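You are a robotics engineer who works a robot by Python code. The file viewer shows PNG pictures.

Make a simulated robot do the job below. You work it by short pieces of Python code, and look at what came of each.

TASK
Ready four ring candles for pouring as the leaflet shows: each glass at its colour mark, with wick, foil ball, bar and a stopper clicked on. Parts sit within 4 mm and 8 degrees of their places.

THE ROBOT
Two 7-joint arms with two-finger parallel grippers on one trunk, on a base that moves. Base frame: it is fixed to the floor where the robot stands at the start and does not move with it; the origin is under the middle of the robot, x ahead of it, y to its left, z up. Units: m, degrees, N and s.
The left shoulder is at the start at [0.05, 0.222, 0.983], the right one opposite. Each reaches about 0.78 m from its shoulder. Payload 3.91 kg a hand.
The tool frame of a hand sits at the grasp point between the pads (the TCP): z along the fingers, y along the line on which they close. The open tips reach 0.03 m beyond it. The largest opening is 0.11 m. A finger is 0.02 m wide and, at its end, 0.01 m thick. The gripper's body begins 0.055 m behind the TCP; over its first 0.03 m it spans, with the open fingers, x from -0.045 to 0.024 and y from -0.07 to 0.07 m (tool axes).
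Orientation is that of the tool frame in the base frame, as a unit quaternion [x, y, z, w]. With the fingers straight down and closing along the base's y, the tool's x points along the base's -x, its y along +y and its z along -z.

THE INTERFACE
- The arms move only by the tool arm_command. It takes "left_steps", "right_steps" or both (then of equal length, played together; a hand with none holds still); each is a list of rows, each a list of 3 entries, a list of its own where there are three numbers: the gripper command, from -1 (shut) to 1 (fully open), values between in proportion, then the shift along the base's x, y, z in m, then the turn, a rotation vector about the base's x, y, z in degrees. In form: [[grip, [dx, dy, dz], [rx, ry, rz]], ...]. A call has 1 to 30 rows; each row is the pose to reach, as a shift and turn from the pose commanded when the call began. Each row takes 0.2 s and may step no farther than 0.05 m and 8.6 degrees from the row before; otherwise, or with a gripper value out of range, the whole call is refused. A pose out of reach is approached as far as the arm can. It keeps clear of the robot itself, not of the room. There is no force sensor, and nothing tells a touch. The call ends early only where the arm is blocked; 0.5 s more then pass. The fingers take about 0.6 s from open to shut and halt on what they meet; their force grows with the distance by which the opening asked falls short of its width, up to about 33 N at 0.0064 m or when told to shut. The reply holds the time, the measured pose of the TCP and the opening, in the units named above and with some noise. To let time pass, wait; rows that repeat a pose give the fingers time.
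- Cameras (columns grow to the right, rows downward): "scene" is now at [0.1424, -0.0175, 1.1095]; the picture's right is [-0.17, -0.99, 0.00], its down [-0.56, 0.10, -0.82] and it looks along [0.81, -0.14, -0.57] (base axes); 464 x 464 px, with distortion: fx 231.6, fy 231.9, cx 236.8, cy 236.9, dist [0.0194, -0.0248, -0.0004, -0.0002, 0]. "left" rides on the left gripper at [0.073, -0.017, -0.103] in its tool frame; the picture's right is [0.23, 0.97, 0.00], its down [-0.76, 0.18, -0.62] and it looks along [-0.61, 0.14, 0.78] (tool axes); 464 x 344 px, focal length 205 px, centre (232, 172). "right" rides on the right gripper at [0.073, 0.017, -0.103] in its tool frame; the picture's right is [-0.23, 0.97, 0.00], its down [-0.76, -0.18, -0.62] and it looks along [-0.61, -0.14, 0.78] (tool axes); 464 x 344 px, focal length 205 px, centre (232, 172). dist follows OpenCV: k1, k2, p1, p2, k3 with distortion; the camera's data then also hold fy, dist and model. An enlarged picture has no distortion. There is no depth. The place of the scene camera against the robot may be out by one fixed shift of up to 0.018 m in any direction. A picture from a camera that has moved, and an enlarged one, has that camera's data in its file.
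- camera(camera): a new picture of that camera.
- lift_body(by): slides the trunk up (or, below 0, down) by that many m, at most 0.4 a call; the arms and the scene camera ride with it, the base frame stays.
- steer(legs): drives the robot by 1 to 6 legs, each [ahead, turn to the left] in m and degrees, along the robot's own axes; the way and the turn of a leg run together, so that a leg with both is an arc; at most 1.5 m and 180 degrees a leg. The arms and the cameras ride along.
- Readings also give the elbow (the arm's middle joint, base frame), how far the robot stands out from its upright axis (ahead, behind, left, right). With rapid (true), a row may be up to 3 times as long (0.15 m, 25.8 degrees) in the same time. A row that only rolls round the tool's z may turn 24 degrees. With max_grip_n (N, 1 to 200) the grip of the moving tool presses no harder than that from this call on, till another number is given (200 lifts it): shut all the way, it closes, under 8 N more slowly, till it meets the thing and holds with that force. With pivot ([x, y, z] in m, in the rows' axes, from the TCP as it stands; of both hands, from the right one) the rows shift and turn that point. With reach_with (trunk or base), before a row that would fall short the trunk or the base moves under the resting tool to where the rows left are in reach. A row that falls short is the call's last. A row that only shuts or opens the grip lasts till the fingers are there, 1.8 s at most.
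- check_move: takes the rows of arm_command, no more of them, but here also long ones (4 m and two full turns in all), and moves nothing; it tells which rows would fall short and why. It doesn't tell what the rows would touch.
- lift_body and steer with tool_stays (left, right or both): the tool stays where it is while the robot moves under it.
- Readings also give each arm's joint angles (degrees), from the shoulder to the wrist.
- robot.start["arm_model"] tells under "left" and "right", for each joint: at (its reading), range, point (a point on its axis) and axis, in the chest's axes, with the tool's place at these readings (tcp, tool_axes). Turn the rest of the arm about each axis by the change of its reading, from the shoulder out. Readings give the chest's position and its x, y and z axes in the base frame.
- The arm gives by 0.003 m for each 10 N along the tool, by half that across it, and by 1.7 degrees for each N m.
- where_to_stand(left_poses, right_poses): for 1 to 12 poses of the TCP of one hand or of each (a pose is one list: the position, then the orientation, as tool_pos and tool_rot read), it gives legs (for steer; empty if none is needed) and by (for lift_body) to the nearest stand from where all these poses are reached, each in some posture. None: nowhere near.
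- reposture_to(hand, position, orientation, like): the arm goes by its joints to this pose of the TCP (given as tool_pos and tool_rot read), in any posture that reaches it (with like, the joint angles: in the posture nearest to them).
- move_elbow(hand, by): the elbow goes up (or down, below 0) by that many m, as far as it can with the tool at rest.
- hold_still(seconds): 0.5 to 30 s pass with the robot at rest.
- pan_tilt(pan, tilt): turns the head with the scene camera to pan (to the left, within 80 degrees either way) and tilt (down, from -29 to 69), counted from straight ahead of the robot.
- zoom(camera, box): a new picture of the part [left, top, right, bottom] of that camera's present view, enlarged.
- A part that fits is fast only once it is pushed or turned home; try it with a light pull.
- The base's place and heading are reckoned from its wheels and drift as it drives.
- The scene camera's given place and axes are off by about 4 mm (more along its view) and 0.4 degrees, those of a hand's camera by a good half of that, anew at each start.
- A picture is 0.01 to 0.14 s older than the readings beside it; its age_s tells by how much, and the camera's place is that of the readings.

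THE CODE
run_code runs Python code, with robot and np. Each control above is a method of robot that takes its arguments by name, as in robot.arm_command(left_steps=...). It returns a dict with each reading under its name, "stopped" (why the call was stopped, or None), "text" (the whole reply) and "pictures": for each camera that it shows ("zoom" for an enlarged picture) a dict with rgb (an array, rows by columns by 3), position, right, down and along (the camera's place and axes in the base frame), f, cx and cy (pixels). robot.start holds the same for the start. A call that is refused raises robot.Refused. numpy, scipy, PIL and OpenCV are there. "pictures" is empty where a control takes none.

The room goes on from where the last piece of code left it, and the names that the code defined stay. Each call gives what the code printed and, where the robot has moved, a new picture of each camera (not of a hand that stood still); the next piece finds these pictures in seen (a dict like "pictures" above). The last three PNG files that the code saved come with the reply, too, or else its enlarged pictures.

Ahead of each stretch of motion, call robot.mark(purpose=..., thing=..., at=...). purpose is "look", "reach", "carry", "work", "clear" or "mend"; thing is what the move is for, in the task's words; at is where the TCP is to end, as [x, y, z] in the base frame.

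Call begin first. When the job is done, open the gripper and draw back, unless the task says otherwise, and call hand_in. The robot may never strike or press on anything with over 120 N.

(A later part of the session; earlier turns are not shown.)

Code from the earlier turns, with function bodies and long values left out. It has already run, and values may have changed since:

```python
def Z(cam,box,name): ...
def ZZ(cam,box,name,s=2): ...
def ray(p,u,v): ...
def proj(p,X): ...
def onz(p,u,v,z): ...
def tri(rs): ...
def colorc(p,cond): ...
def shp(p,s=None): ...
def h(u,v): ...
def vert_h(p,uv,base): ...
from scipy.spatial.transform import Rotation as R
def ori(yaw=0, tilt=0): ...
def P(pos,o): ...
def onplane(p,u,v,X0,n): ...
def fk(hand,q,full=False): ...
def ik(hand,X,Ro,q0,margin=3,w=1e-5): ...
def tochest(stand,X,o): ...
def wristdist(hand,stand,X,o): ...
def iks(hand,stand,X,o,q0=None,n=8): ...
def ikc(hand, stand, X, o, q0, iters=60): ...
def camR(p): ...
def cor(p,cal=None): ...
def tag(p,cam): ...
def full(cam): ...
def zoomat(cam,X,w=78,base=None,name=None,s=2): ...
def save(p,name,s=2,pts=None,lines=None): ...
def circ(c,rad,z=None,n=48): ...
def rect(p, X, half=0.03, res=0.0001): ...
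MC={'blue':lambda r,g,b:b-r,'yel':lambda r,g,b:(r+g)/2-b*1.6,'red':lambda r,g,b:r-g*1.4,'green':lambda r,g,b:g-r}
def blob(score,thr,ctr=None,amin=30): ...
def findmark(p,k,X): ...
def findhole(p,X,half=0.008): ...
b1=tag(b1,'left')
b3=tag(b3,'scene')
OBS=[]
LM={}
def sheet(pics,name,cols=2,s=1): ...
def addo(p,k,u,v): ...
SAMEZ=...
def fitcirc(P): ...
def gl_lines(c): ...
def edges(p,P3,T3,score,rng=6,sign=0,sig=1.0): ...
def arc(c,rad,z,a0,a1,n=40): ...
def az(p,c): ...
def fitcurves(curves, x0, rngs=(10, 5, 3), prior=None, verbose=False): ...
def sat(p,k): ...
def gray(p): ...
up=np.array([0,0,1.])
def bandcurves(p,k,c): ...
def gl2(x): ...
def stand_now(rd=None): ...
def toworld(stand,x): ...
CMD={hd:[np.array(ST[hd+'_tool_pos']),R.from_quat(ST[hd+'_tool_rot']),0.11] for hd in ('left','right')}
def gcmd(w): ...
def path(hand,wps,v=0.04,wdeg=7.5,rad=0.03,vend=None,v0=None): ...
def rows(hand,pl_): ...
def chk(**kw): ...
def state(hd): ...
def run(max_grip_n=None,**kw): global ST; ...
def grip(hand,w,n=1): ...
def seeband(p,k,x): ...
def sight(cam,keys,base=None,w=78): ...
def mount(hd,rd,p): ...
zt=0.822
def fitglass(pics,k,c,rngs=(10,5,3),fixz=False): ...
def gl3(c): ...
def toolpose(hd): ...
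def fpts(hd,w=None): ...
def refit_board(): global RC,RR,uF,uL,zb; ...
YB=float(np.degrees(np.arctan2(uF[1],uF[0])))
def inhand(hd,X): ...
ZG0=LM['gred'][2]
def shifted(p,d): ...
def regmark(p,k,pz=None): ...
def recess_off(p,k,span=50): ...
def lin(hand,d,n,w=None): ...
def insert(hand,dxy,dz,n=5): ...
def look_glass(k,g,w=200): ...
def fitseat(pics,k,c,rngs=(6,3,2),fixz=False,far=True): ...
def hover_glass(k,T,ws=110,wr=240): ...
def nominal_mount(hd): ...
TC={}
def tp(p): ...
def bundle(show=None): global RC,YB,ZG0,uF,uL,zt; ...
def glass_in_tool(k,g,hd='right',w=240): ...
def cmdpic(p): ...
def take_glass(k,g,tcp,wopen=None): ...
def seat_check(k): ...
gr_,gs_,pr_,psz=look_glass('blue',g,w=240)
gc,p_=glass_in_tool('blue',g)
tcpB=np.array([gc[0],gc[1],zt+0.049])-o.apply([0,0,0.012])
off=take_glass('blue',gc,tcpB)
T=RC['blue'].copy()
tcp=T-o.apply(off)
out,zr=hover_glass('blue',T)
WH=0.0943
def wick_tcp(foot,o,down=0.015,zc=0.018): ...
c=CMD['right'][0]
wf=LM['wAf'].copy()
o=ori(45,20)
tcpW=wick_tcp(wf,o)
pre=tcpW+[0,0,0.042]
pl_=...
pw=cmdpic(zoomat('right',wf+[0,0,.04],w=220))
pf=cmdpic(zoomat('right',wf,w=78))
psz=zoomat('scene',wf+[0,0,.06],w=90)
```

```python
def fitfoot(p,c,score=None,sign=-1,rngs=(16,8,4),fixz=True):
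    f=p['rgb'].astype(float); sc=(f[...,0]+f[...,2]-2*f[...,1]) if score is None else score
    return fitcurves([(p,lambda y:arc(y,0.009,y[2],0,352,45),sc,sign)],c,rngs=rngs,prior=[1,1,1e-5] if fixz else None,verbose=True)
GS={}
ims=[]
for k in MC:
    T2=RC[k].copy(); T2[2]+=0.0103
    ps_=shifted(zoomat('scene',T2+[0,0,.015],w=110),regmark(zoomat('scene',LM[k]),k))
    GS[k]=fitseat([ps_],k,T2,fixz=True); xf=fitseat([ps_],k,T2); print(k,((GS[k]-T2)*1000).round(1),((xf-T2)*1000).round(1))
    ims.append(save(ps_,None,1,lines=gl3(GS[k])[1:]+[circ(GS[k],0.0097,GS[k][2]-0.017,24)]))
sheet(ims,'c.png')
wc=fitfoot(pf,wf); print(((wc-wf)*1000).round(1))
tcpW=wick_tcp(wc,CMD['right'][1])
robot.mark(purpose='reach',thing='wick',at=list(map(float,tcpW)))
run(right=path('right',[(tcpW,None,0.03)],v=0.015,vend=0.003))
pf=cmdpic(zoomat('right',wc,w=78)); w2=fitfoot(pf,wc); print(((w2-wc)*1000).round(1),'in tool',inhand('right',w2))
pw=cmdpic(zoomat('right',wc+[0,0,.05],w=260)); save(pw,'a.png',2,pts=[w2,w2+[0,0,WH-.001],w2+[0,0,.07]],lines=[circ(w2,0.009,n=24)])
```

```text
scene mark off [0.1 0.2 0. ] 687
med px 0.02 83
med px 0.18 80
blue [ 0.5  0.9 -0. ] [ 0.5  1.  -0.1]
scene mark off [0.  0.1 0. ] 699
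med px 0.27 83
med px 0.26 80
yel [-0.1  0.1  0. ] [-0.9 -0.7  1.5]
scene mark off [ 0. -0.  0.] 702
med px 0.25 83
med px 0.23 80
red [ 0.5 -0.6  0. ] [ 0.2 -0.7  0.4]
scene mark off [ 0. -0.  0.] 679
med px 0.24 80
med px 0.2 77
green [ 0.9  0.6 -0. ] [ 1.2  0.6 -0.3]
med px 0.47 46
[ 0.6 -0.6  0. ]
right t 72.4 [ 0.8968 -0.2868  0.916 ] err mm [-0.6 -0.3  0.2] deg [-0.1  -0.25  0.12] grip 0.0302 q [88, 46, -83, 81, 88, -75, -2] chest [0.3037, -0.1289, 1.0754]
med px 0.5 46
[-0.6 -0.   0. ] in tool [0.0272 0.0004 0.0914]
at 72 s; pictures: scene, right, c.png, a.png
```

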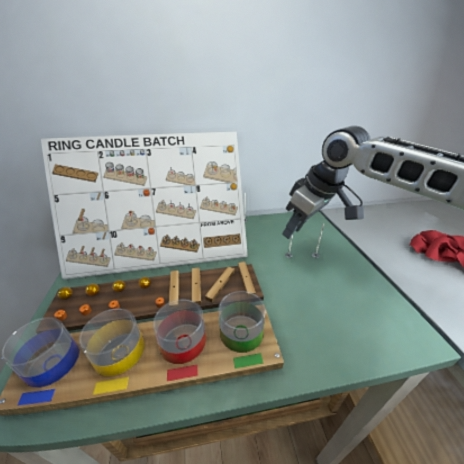

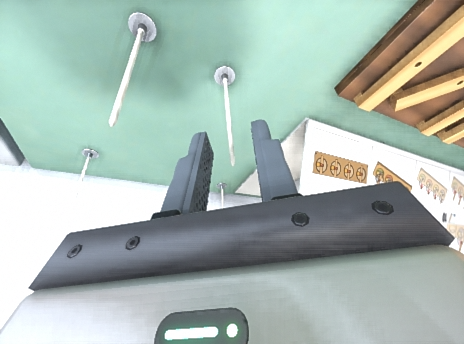

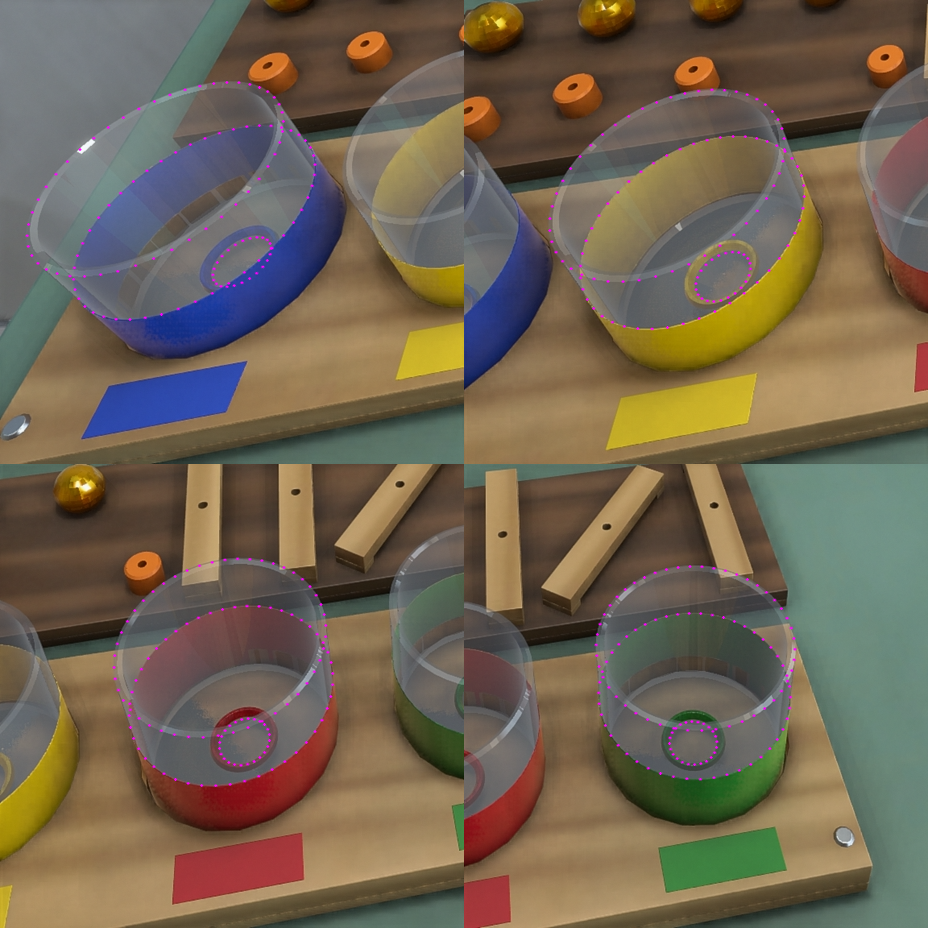

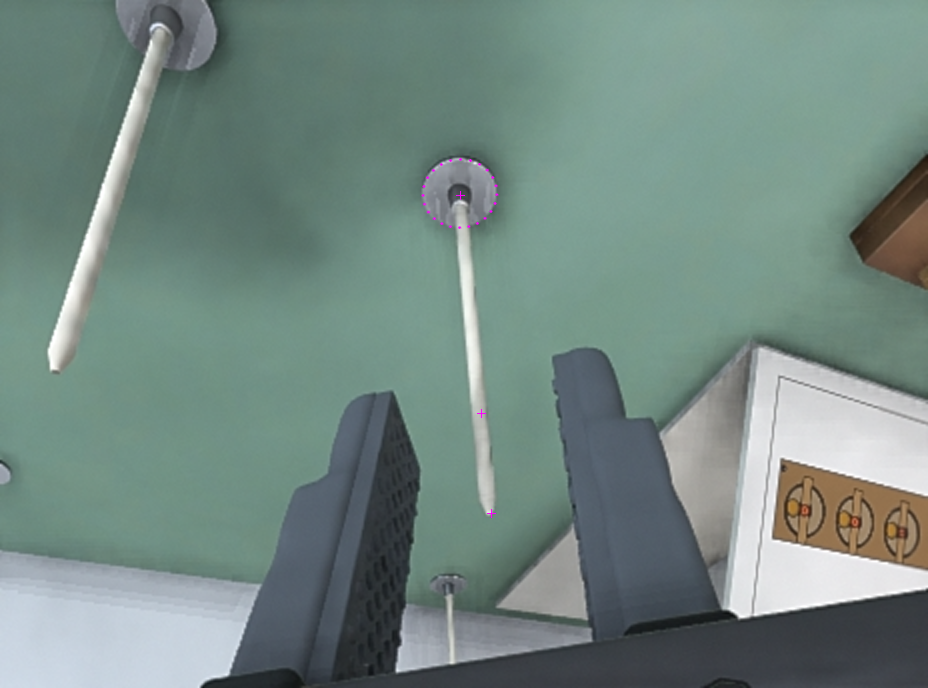

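```python
run(right=grip('right',0.0),max_grip_n=15)
pf=cmdpic(zoomat('right',wc,w=78)); w3=fitfoot(pf,w2); print(((w3-w2)*1000).round(1),'in tool',inhand('right',w3))
pw=cmdpic(zoomat('right',wc+[0,0,.05],w=200)); save(pw,'a.png',2,pts=[w3,w3+[0,0,.07]],lines=[circ(w3,0.009,n=24)])
psz=zoomat('scene',wf+[0,0,.06],w=90); save(psz,'c.png',2,pts=[wf,wf+[0,0,WH-.001]])
```

```text
right t 73.9 [ 0.8968 -0.2868  0.9159] err mm [-0.6 -0.3  0.1] deg [-0.1  -0.25  0.12] grip 0.0014 q [88, 46, -83, 81, 88, -75, -2] chest [0.3037, -0.1289, 1.0753]
med px 0.53 46
[ 0.4 -0.2  0. ] in tool [ 0.0271 -0.      0.0915]
at 74 s; pictures: scene, right, a.png, c.png
```

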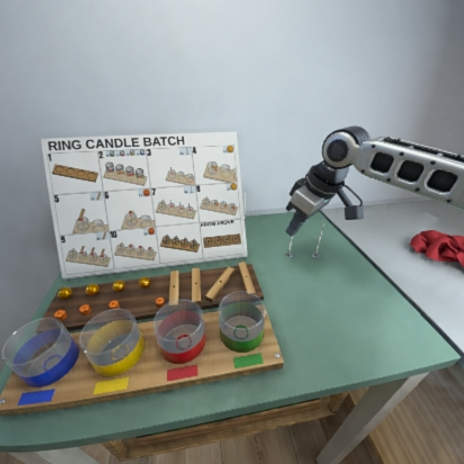

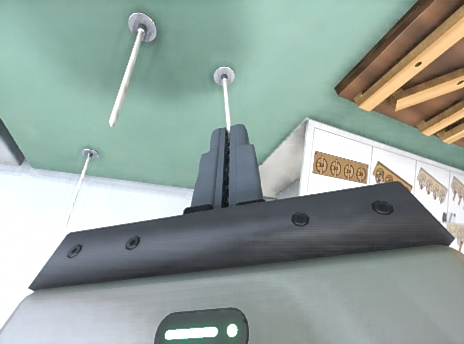

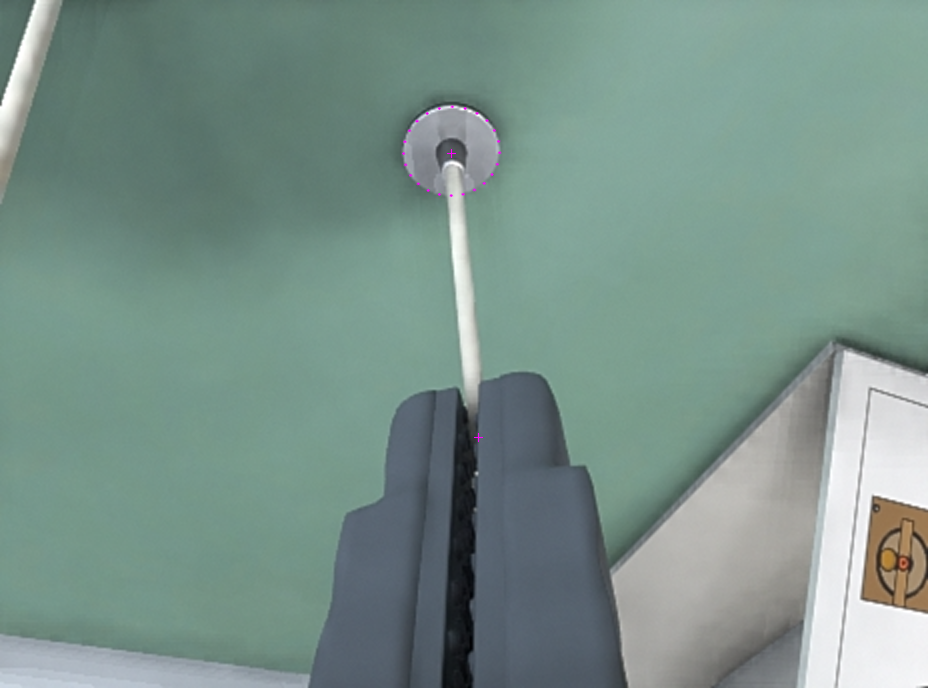

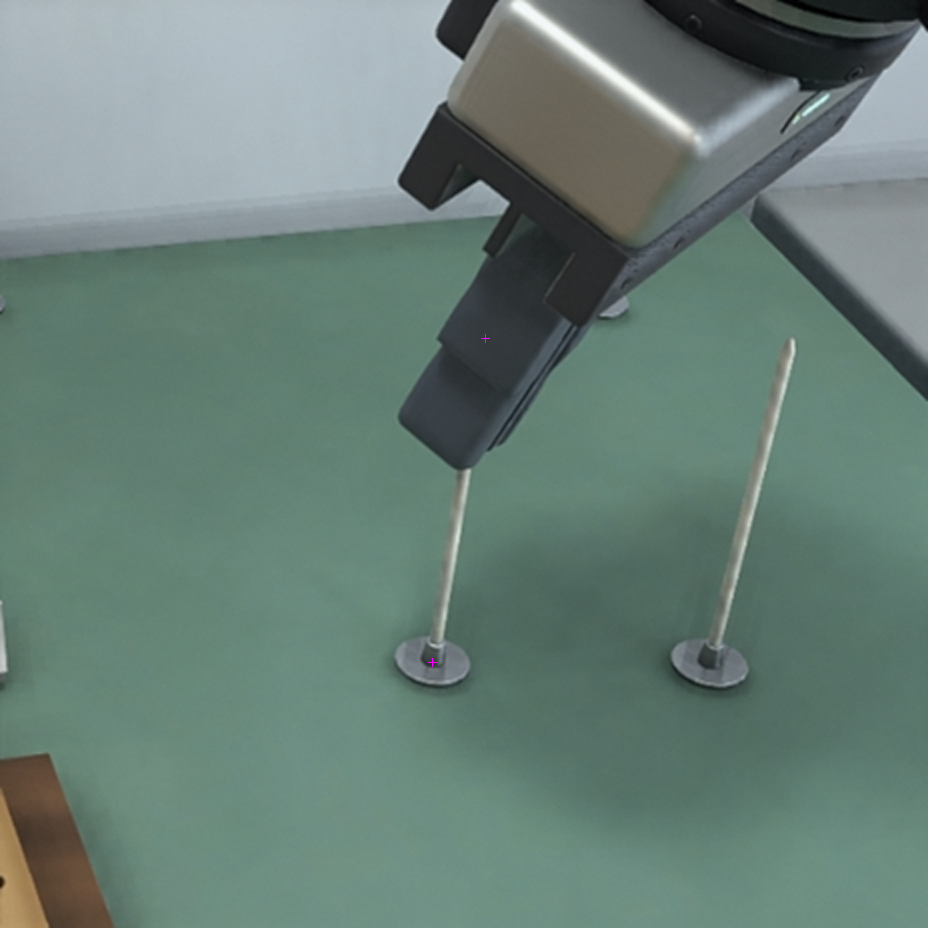

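```python
offW=inhand('right',w3)
def floorz(k): return GS[k][2]-0.017
def carry_wick(k,o,offW,via=(),zc=0.925,hover=0.009):
    T=np.array([GS[k][0],GS[k][1],floorz(k)+0.001+hover]); tcp=T-o.apply(offW); c=CMD['right'][0]
    up_=zc-(CMD['right'][0]+CMD['right'][1].apply(offW))[2]
    pl_=path('right',[(c+[0,0,up_],None)]+list(via)+[(tcp+[0,0,zc-T[2]],o),(tcp,o)],v=0.04,rad=0.02,vend=0.004,v0=0.01)
    chk(right=pl_)
    robot.mark(purpose='carry',thing='wick',at=list(map(float,tcp-[0,0,hover])))
    run(right=pl_); return T
def hover_wick(k,T,offW):
    pg=cmdpic(zoomat('right',GS[k]+[0,0,.01],w=200)); gc=fitseat([pg],k,GS[k],fixz=True,rngs=(10,5,3)); print('glass (cmd frame) - GS',((gc-GS[k])*1000).round(1))
    F=CMD['right'][0]+CMD['right'][1].apply(offW)
    pf=cmdpic(zoomat('right',F,w=78))
    save(pf,'a.png',2,lines=[circ(F,0.009,n=24),circ(gc,0.0097,floorz(k),24),circ(gc,0.0125,floorz(k)+.003,24)])
    psz=shifted(zoomat('scene',F+[0,0,.01],w=78),regmark(zoomat('scene',LM[k]),k)); Fs=F+GS[k]-gc
    save(psz,'b.png',2,lines=[circ(Fs,0.009,n=24),circ(GS[k],0.0125,floorz(k)+.003,24)],pts=[Fs+[0,0,.05]])
    save(pg,'c.png',2,lines=gl3(gc)[1:])
    print('foot - seat',((F-gc)*1000).round(1)[:2]); return gc,F,pf
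T=carry_wick('blue',ori(80,20),offW)
gc,F,pf=hover_wick('blue',T,offW)
```

```text
every row is in reach
right t 78.3 [0.6405 0.1391 0.9349] err mm [-1.3  1.1  0.1] deg [-0.12  0.24 -0.17] grip 0.0016 q [95, -15, -88, 75, 88, -73, 18] chest [0.3037, -0.1281, 1.0764]
med px 0.25 76
glass (cmd frame) - GS [ 0.5 -1.8  0. ]
scene mark off [0.1 0.1 0. ] 685
foot - seat [-0.5  1.8]
at 78 s; pictures: scene, right, a.png, b.png, c.png
```

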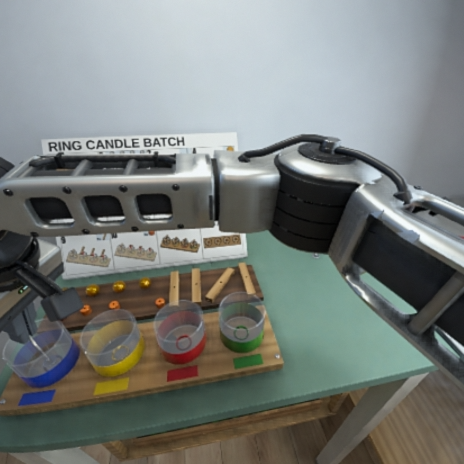

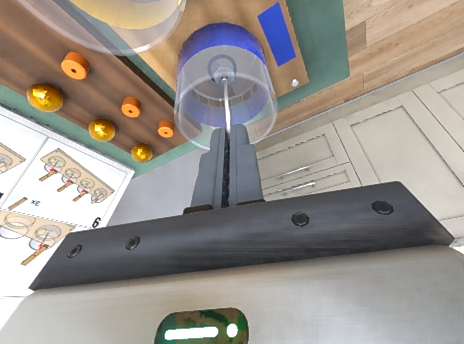

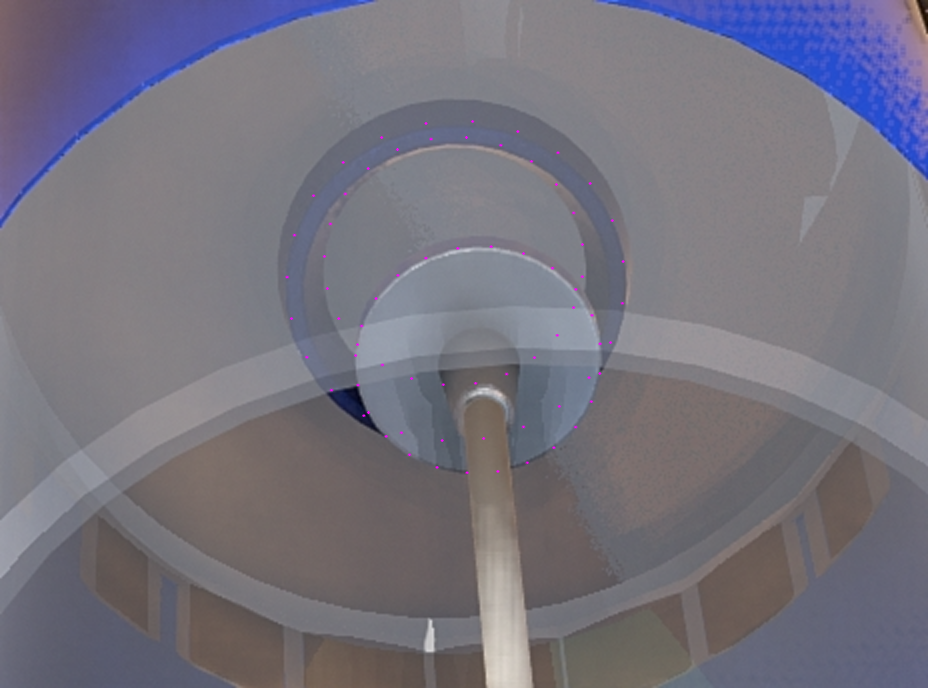

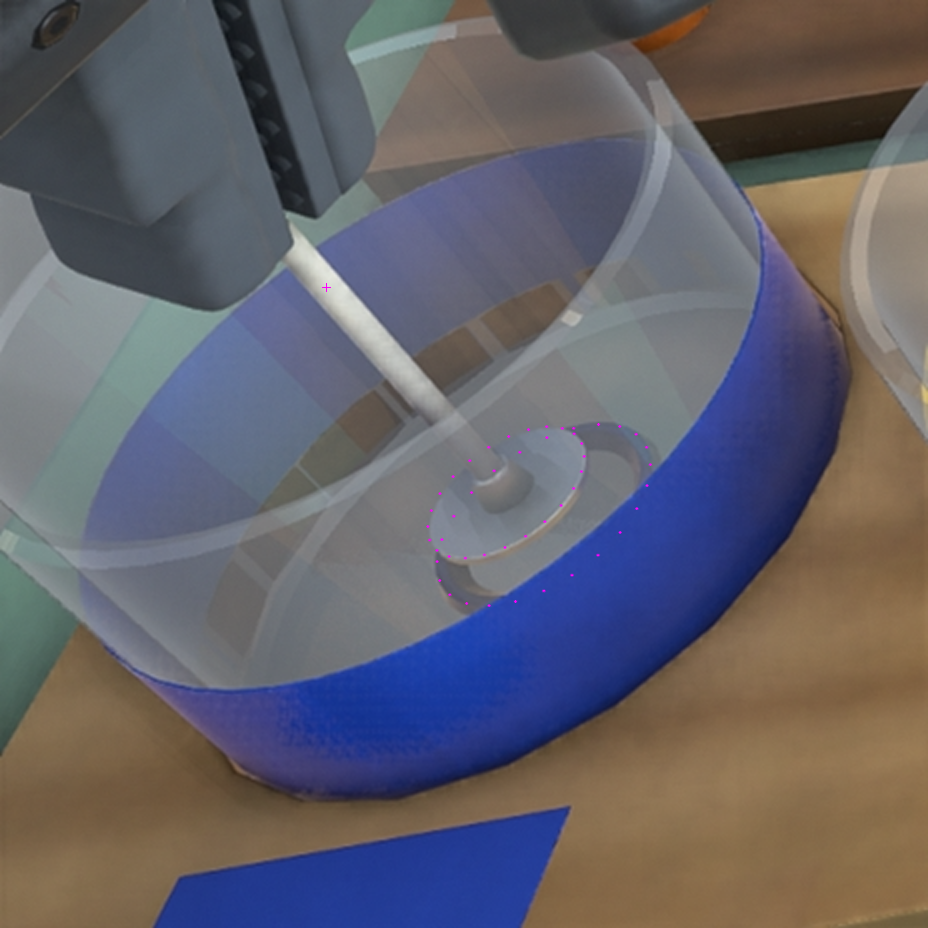

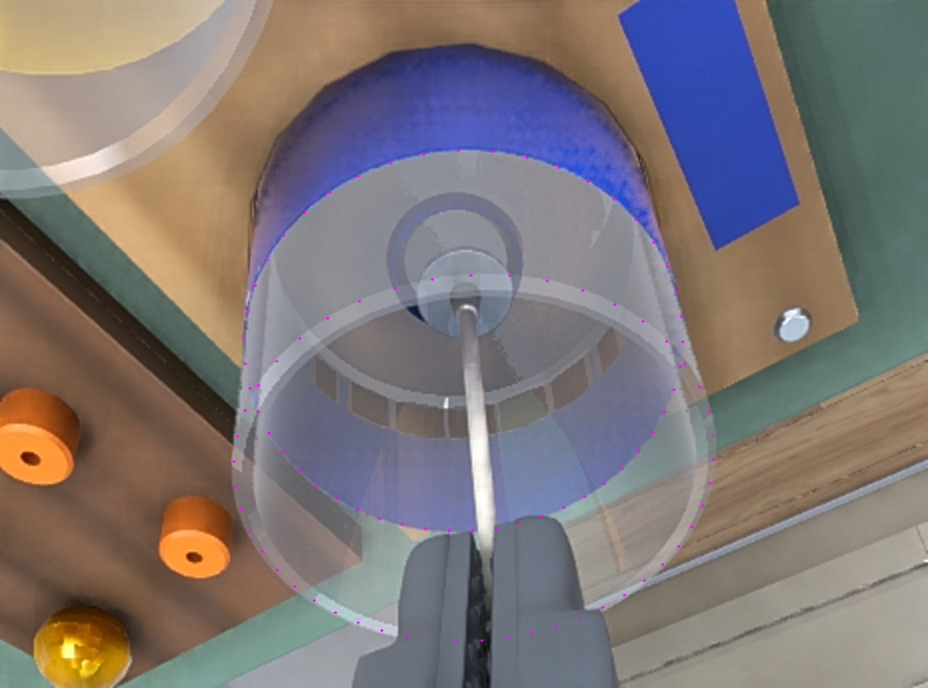

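```python
def insert2(hand,dxy,dz,n=4):
    p,o,g_=CMD[hand]
    return [(p+[dxy[0],dxy[1],dz*f],o,g_) for f in np.interp(np.arange(1,n+1),[0,1,2,n],[0,.1,.4,1])]
run(right=insert2('right',(0.0005,-0.0016),-0.009))
gc,F,pf=hover_wick('blue',T,offW)
```

```text
right t 79.5 [0.6426 0.137  0.9281] err mm [0.3 0.6 2.3] deg [-0.12  0.24 -0.17] grip 0.0016 q [94, -14, -88, 76, 88, -73, 18] chest [0.3034, -0.1284, 1.0764]
med px 0.45 58
glass (cmd frame) - GS [-0.4 -1.8 -0. ]
scene mark off [0. 0. 0.] 684
foot - seat [0.9 0.2]
at 79 s; pictures: scene, right, a.png, b.png, c.png
```

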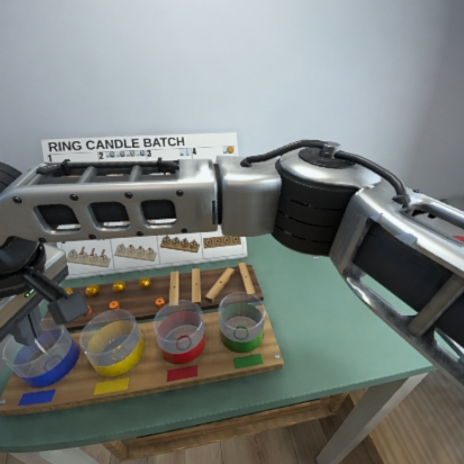

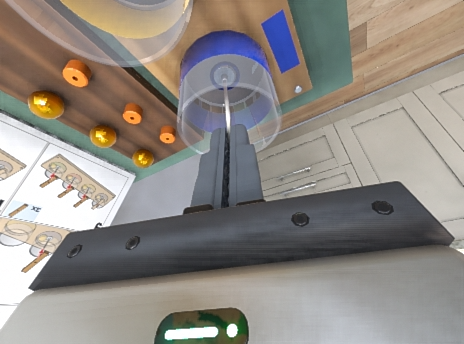

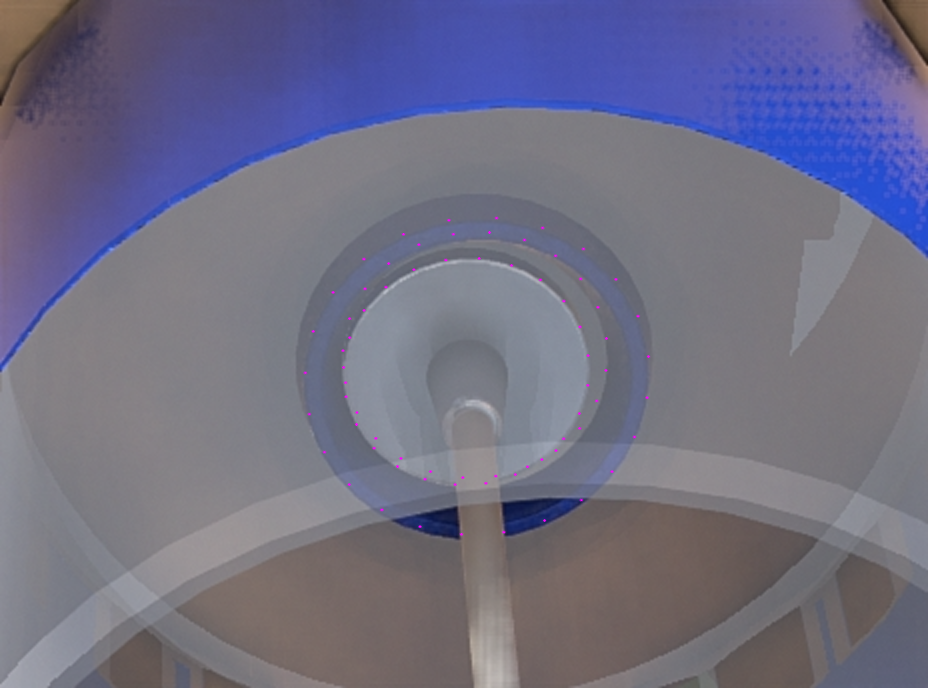

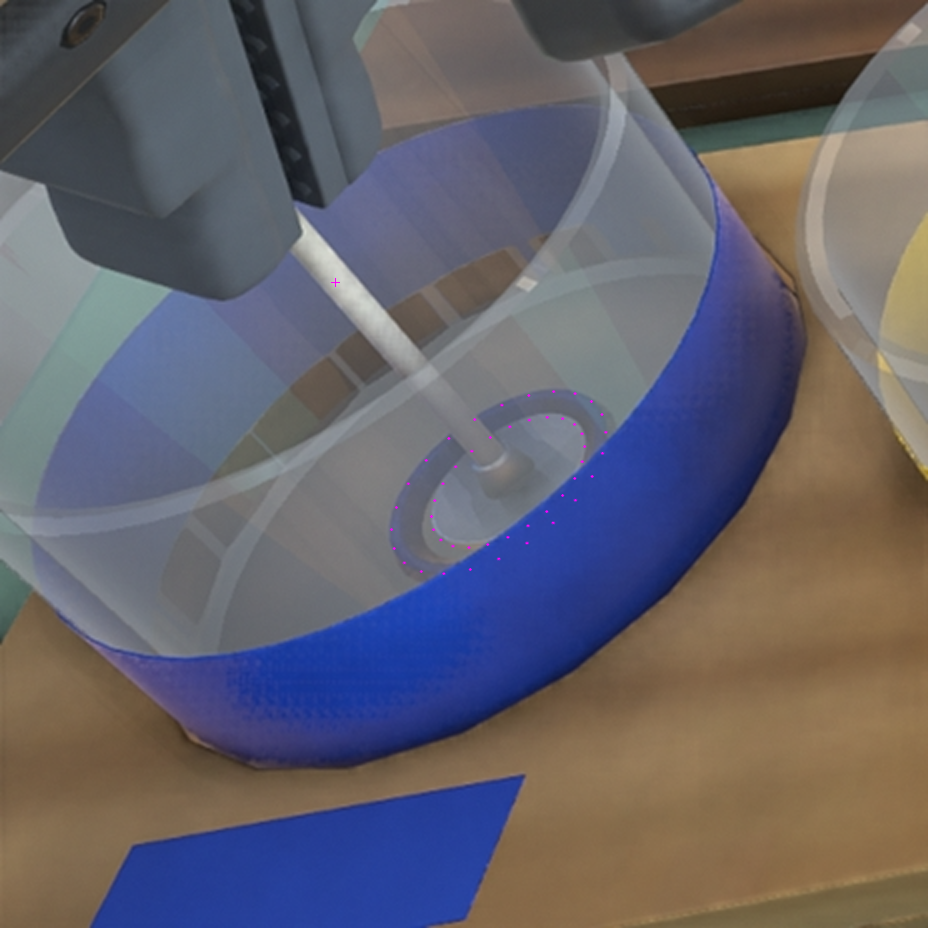

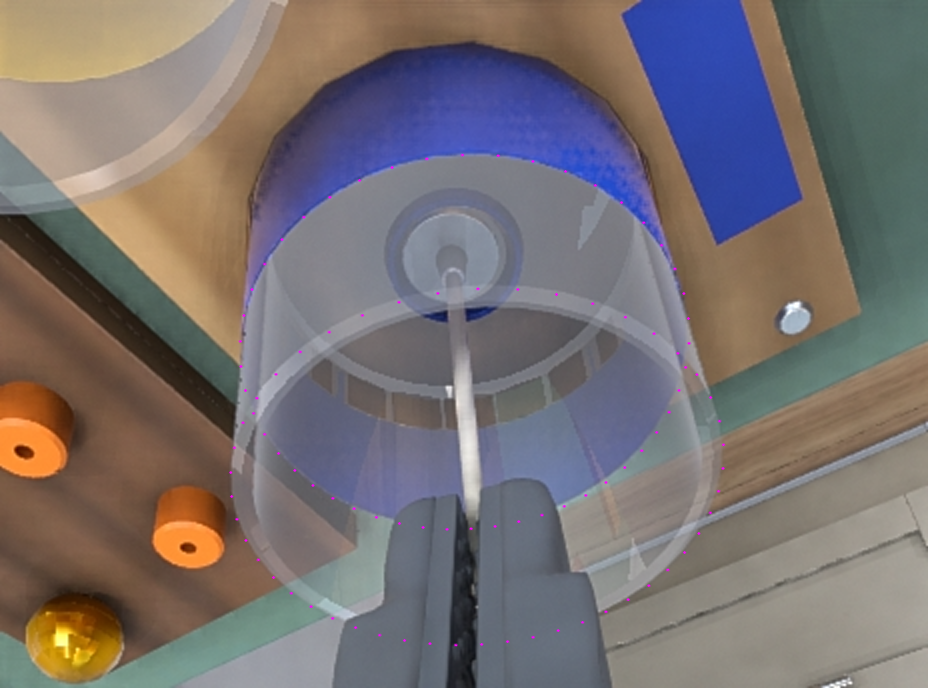

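```python
def sil(p,c,rad,a0=0,a1=352,n=45):
    o_=cor(p)['position']; d=np.array(c[:3])-o_; L=np.linalg.norm(d); d/=L
    e1=np.cross(d,up); e1/=np.linalg.norm(e1); e2=np.cross(e1,d)   # e1 right, e2 up
    a=np.radians(np.linspace(a0,a1,n)); D=np.outer(np.cos(a),e1)+np.outer(np.sin(a),e2)
    return np.array(c[:3])-d*rad**2/L+D*rad*np.sqrt(1-rad**2/L**2),D
def gold(p):
    f=p['rgb'].astype(float); return (f[...,0]+f[...,1]-2*f[...,2])/(f.sum(2)+30)*255
def fitball(pics,c,rad=0.012,rngs=(12,6,3),fixz=False,freer=False,arcs=None):
    cs=[]
    for i,p in enumerate(pics):
        for a in (arcs[i] if arcs else [(0,352)]): cs.append((p,lambda y,p=p,a=a:sil(p,y,y[3],*a),gold(p),-1))
    return fitcurves(cs,np.r_[c[:3],rad],rngs=rngs,prior=[1,1,1e-5 if fixz else 1,1 if freer else 1e-6],verbose=True)
BALL=[];ims=[]
for i,(ul_,us_) in enumerate([((720,610),(273,308)),((642,596),(353,297)),((560,581),(429,287)),((476,565),(504,277))]):
    X,_=tri([ray(cor(b1),*h(*ul_)),ray(cor(b3),*h(*us_))])
    pics=[zoomat('scene',X)]+([zoomat('left',X)] if i<2 else [])
    x=fitball(pics,X if i<2 else np.r_[X[:2],BALL[0][2]],freer=True,fixz=i>=2); print(i,X,x); BALL.append(x[:3])
    ims+=[save(p,None,1,lines=[sil(p,x,x[3])[0]]) for p in pics]
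sheet(ims,'a.png',cols=3)
print([LM[k] for k in ('st0','st1','st2','st3','bar0')])
```

```text
med px 0.24 64
0 [0.7768 0.1937 0.8414] [0.7767 0.1938 0.8404 0.0115]
med px 0.45 93
1 [0.7849 0.1451 0.8409] [0.7843 0.1445 0.8403 0.0116]
med px 0.55 49
2 [0.7922 0.0955 0.8414] [0.7918 0.0948 0.8404 0.0117]
med px 0.51 45
3 [0.7991 0.0453 0.8421] [0.7992 0.0453 0.8404 0.0117]
[array([0.7273, 0.1765, 0.8426]), array([0.7382, 0.1374, 0.8426]), array([0.7458, 0.0879, 0.8426]), array([0.7493, 0.0031, 0.8426]), array([ 0.7842, -0.0177,  0.8425])]
at 79 s; pictures: a.png
```

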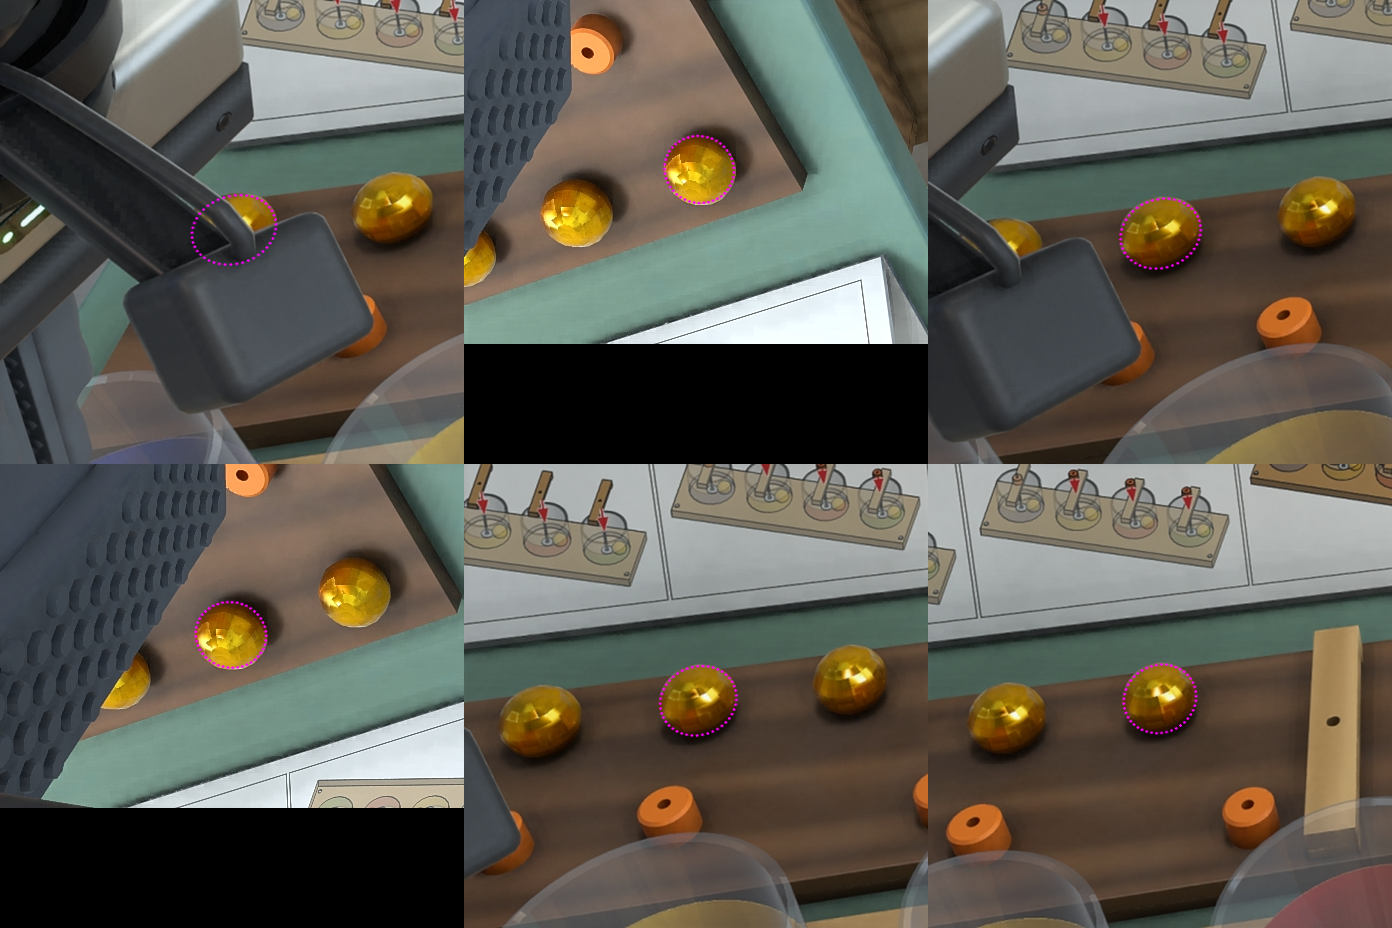

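```python
BOFF=np.array([-0.0058,0,0.0255])
oB=ori(YB-90,15)
c=CMD['right'][0]
robot.mark(purpose='clear',thing='wick',at=[c[0],c[1],0.99])
run(right=grip('right',0.022,2))
wf=LM['wBf'].copy(); o=ori(35,0); tcpW=wick_tcp(wf,o); pre=tcpW+[0,0,0.05]
pr=path('right',[((c[0],c[1],1.005),None,0.022),((0.76,-0.12,1.01),ori(60,10),0.03),((pre[0],pre[1],1.0),o,0.03),(pre,o,0.03)],v=0.04,rad=0.02,v0=0.008,vend=0.005)
tb=BALL[0]-oB.apply(BOFF); preb=tb+[0,0,0.032]
pl_=grip('left',0.11,6)+path('left',[((preb[0],preb[1]+0.005,0.99),oB,0.04),(preb,oB,0.04)],v=0.035,rad=0.04,vend=0.005)
n=max(len(pr),len(pl_)); print(len(pr),len(pl_)); chk(right=pr+pr[-1:]*(n-len(pr)),left=pl_+pl_[-1:]*(n-len(pl_)))
robot.mark(purpose='reach',thing='foil ball',at=list(map(float,preb)))
run(right=pr,left=pl_)
pb=cmdpic(zoomat('left',BALL[0],w=90)); x=fitball([pb],BALL[0],rad=0.0118,fixz=True); print((x[:3]-BALL[0])*1000); save(pb,'a.png',2,lines=[sil(pb,x,x[3])[0]])
k='blue'; Wt=np.r_[GS[k][:2],floorz(k)+WH]
psz=shifted(zoomat('scene',Wt-[0,0,.045],w=130),regmark(zoomat('scene',LM[k]),k)); save(psz,'b.png',2,pts=[Wt,Wt-[0,0,.04]],lines=[circ(GS[k],0.009,floorz(k)+.001,24)])
```

```text
right t 80.2 [0.6418 0.1361 0.9254] err mm [-0.5 -0.3 -0.4] deg [-0.12  0.24 -0.17] grip 0.0216 q [94, -14, -88, 76, 88, -73, 18] chest [0.3037, -0.1281, 1.0763]
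19 19
every row is in reach
right t 84.5 [ 0.8974 -0.349   0.9679] err mm [-0.8  0.7  1. ] deg [-0.03  0.11  0.28] grip 0.0306 q [98, 38, -88, 62, 92, -100, -4] chest [0.3035, -0.1291, 1.0739]
left t 84.5 [0.7762 0.207  0.8937] err mm [ 1.2  1.1 -1.9] deg [0.23 0.36 0.27] grip 0.0401 q [104, 50, -112, 81, 114, -74, -64] chest [0.3035, -0.1291, 1.0739]
med px 1.05 36
[ 0.7702 -3.4695 -0.    ]
scene mark off [0.1 0.  0. ] 686
at 84 s; pictures: scene, right, left, a.png, b.png
```

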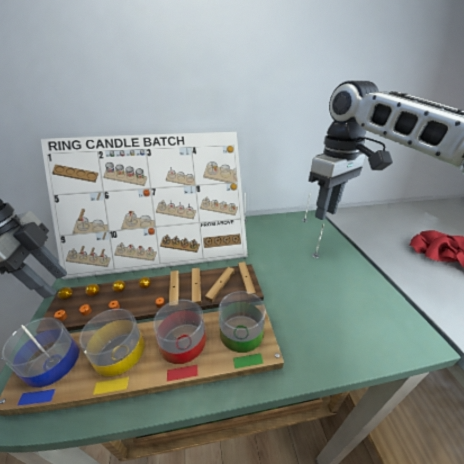

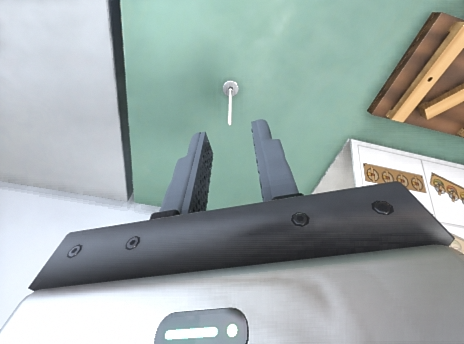

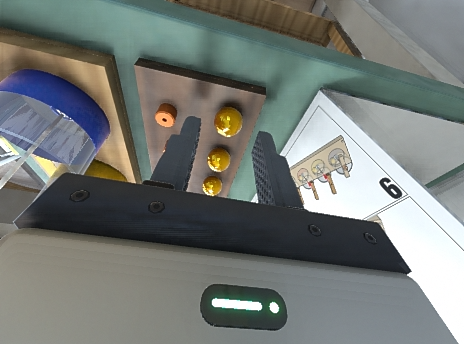

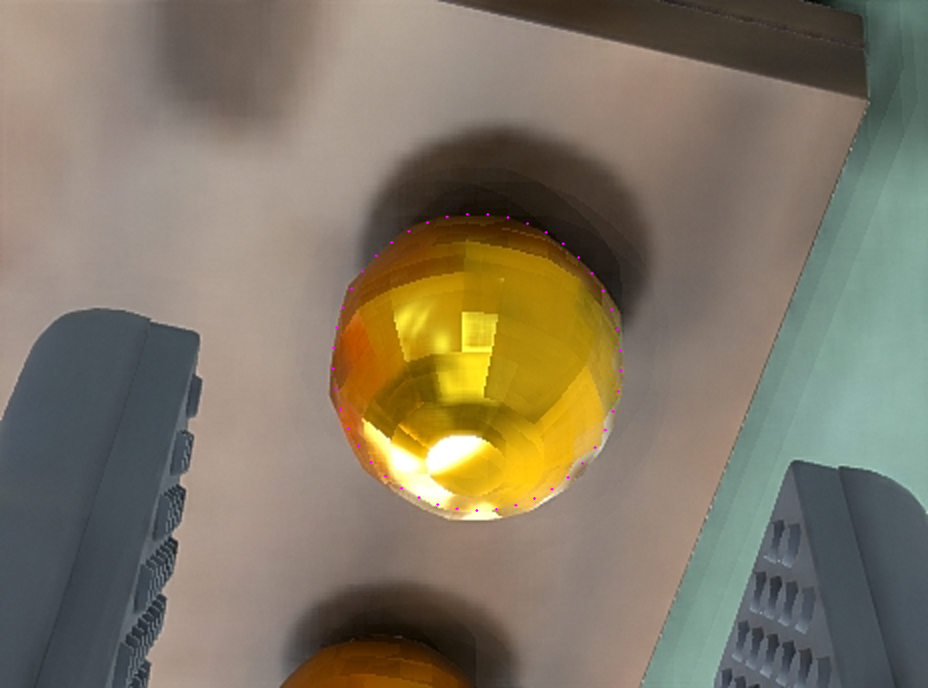

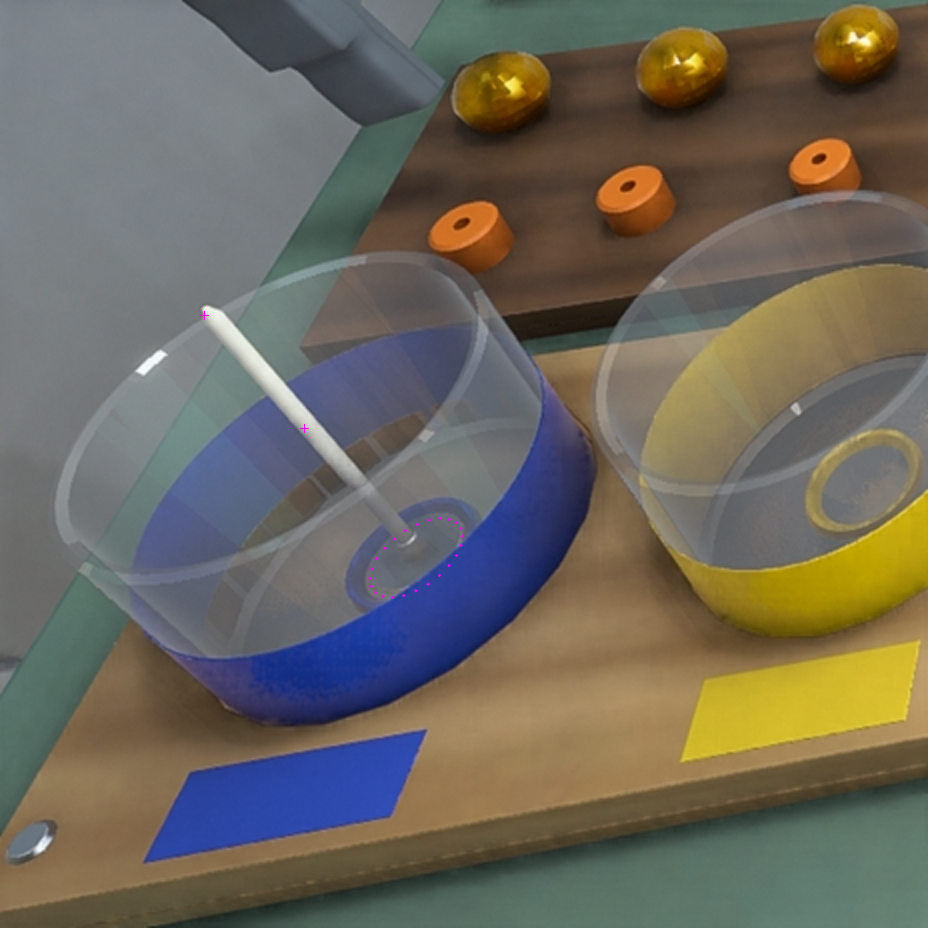

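```python
def campose_tool(p):
    q=cor(p); Rt=np.array([q['right'],q['down'],q['along']]).T@TC[p['cam']][1].T
    return q['position']-Rt@TC[p['cam']][0],R.from_matrix(Rt)
def report(hd):
    P_,o_=campose_tool(full(hd)); print(hd,'camera-derived - cmd',((P_-CMD[hd][0])*1000).round(1),np.degrees((o_*CMD[hd][1].inv()).as_rotvec()).round(2)); state(hd)
report('left');report('right')
def gold(p):
    f=p['rgb'].astype(float); return (f[...,0]+f[...,1]-2*f[...,2])/(f.sum(2)+30)*255+0.35*f[...,0]
ims=[]
for i in range(3):
    pb=zoomat('left',BALL[i],w=78); ps_=zoomat('scene',BALL[i])
    x=fitball([pb,ps_],BALL[i],freer=True); print(i,x,(x[:3]-BALL[i])*1000); ims+=[save(p,None,1,lines=[sil(p,x,x[3])[0]]) for p in (pb,ps_)]
sheet(ims,'a.png')
o_=sight('left',['st0'],w=90)
```

```text
left camera-derived - cmd [ 1.4  0.2 -2.5] [0.17 0.16 0.26]
left t 84.5 [0.7762 0.207  0.8937] err mm [ 1.2  1.1 -1.9] deg [0.23 0.36 0.27] grip 0.0401 q [104, 50, -112, 81, 114, -74, -64] chest [0.3035, -0.1291, 1.0739]
right camera-derived - cmd [-0.3  0.8  1. ] [-0.13 -0.    0.22]
right t 84.5 [ 0.8974 -0.349   0.9679] err mm [-0.8  0.7  1. ] deg [-0.03  0.11  0.28] grip 0.0306 q [98, 38, -88, 62, 92, -100, -4] chest [0.3035, -0.1291, 1.0739]
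med px 0.43 64
0 [0.7768 0.1941 0.8405 0.0116] [0.1308 0.2683 0.0369]
med px 0.83 60
1 [0.7855 0.1438 0.8411 0.0115] [ 1.1392 -0.7335  0.8235]
med px 1.07 74
2 [0.7933 0.0949 0.841  0.0116] [1.4945 0.0808 0.5389]
left st0 [ 1.4 -1.9] 3.8 True
at 84 s; pictures: a.png
```

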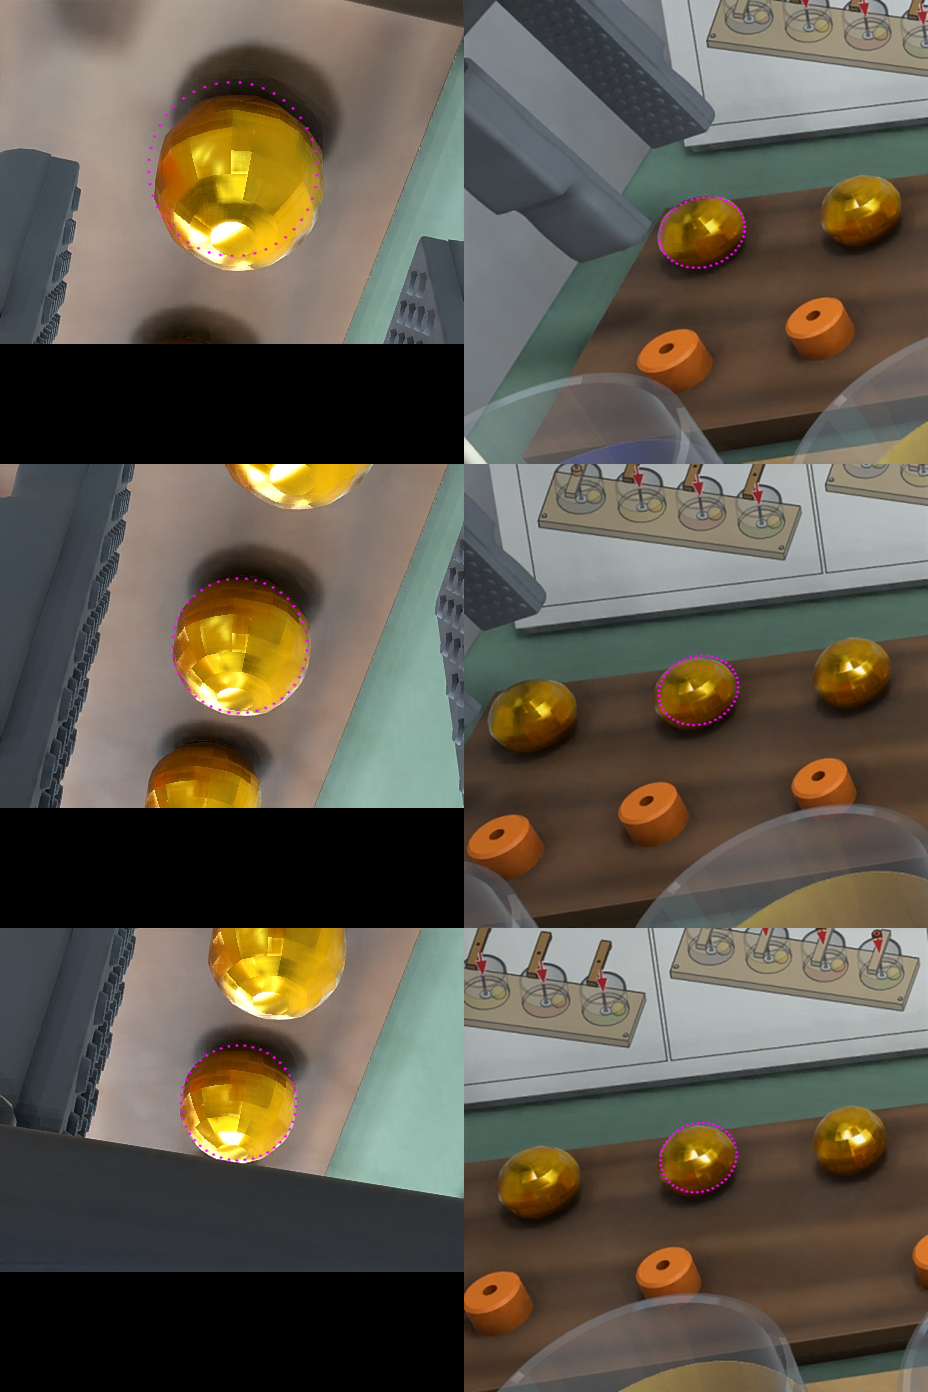

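```python
def ballray(p,c):
    x=fitball([p],c,rad=0.0118,rngs=(24,12,6,4),fixz=True,freer=True); return x
for i in range(4):
    LM['ball%d'%i]=BALL[i].copy()
    for cam in ('left','scene'):
        if cam=='left' and i==3: continue
        p=zoomat(cam,BALL[i],w=78); x=ballray(p,BALL[i]); print(i,cam,((x[:3]-BALL[i])*1000).round(1),x[3]); OBS.append((p,'ball%d'%i,proj(cor(p),x[:3])))
SAMEZ.append(['ball%d'%i for i in range(4)])
bundle(show=['ball0','ball1','ball2','ball3','st0','blue','green'])
report('left')
psz=zoomat('scene',CMD['left'][0]-[0,0,.03],w=78); save(psz,'a.png',2,pts=list(fpts('left')))
```

```text
med px 0.72 45
0 left [ 1.7 -1.7  0. ] 0.011861915544441784
med px 0.42 48
0 scene [0.1 0.2 0. ] 0.011604868662454887
med px 0.71 47
1 left [ 1.6 -1.8  0. ] 0.011713819975873212
med px 0.46 49
1 scene [ 0.1 -0.  -0. ] 0.011707533235865082
med px 0.67 48
2 left [ 1.7 -0.8  0. ] 0.011722812738287368
med px 0.42 49
2 scene [0.1 0.1 0. ] 0.011708755830811931
med px 0.48 48
3 scene [0.4 0.2 0. ] 0.01169867309903816
scene [2.3 6.2 7. ] [ 0.35 -0.04 -0.17] sd [0.6 0.7 0.5] [0.06 0.07 0.05]
left [ 2.7  1.6 -0.6] [-0.03  0.09  0.13] sd [0.5 0.7 0.7] [0.11 0.09 0.08]
right [ 0.3 -0.6  2.8] [-0.27 -0.13  0.05] sd [0.4 0.5 0.6] [0.11 0.09 0.08]
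ball0 [0.7771 0.1932 0.8406] [0.5 0.6 0.7]
ball1 [0.7847 0.1437 0.8406] [0.5 0.6 0.7]
ball2 [0.7924 0.0945 0.8405] [0.5 0.6 0.7]
ball3 [0.8    0.0448 0.8405] [0.6 0.6 0.8]
blue [0.5923 0.1351 0.8368] [0.5 0.5 0.7]
green [ 0.633  -0.1563  0.8368] [0.4 0.4 0.7]
st0 [0.7275 0.1758 0.843 ] [0.5 0.5 0.7]
cost 29.5 n 92 rms mm 0.09 [('scene', 'wCf', [-0.3, -0.5])]
pitch 0.09809015633751549 zt 0.8200868024626292 yaw 7.952616846285991
left camera-derived - cmd [ 0.8  0.6 -2.5] [0.17 0.16 0.26]
left t 84.5 [0.7762 0.207  0.8937] err mm [ 1.2  1.1 -1.9] deg [0.23 0.36 0.27] grip 0.0401 q [104, 50, -112, 81, 114, -74, -64] chest [0.3035, -0.1291, 1.0739]
at 84 s; pictures: a.png
```

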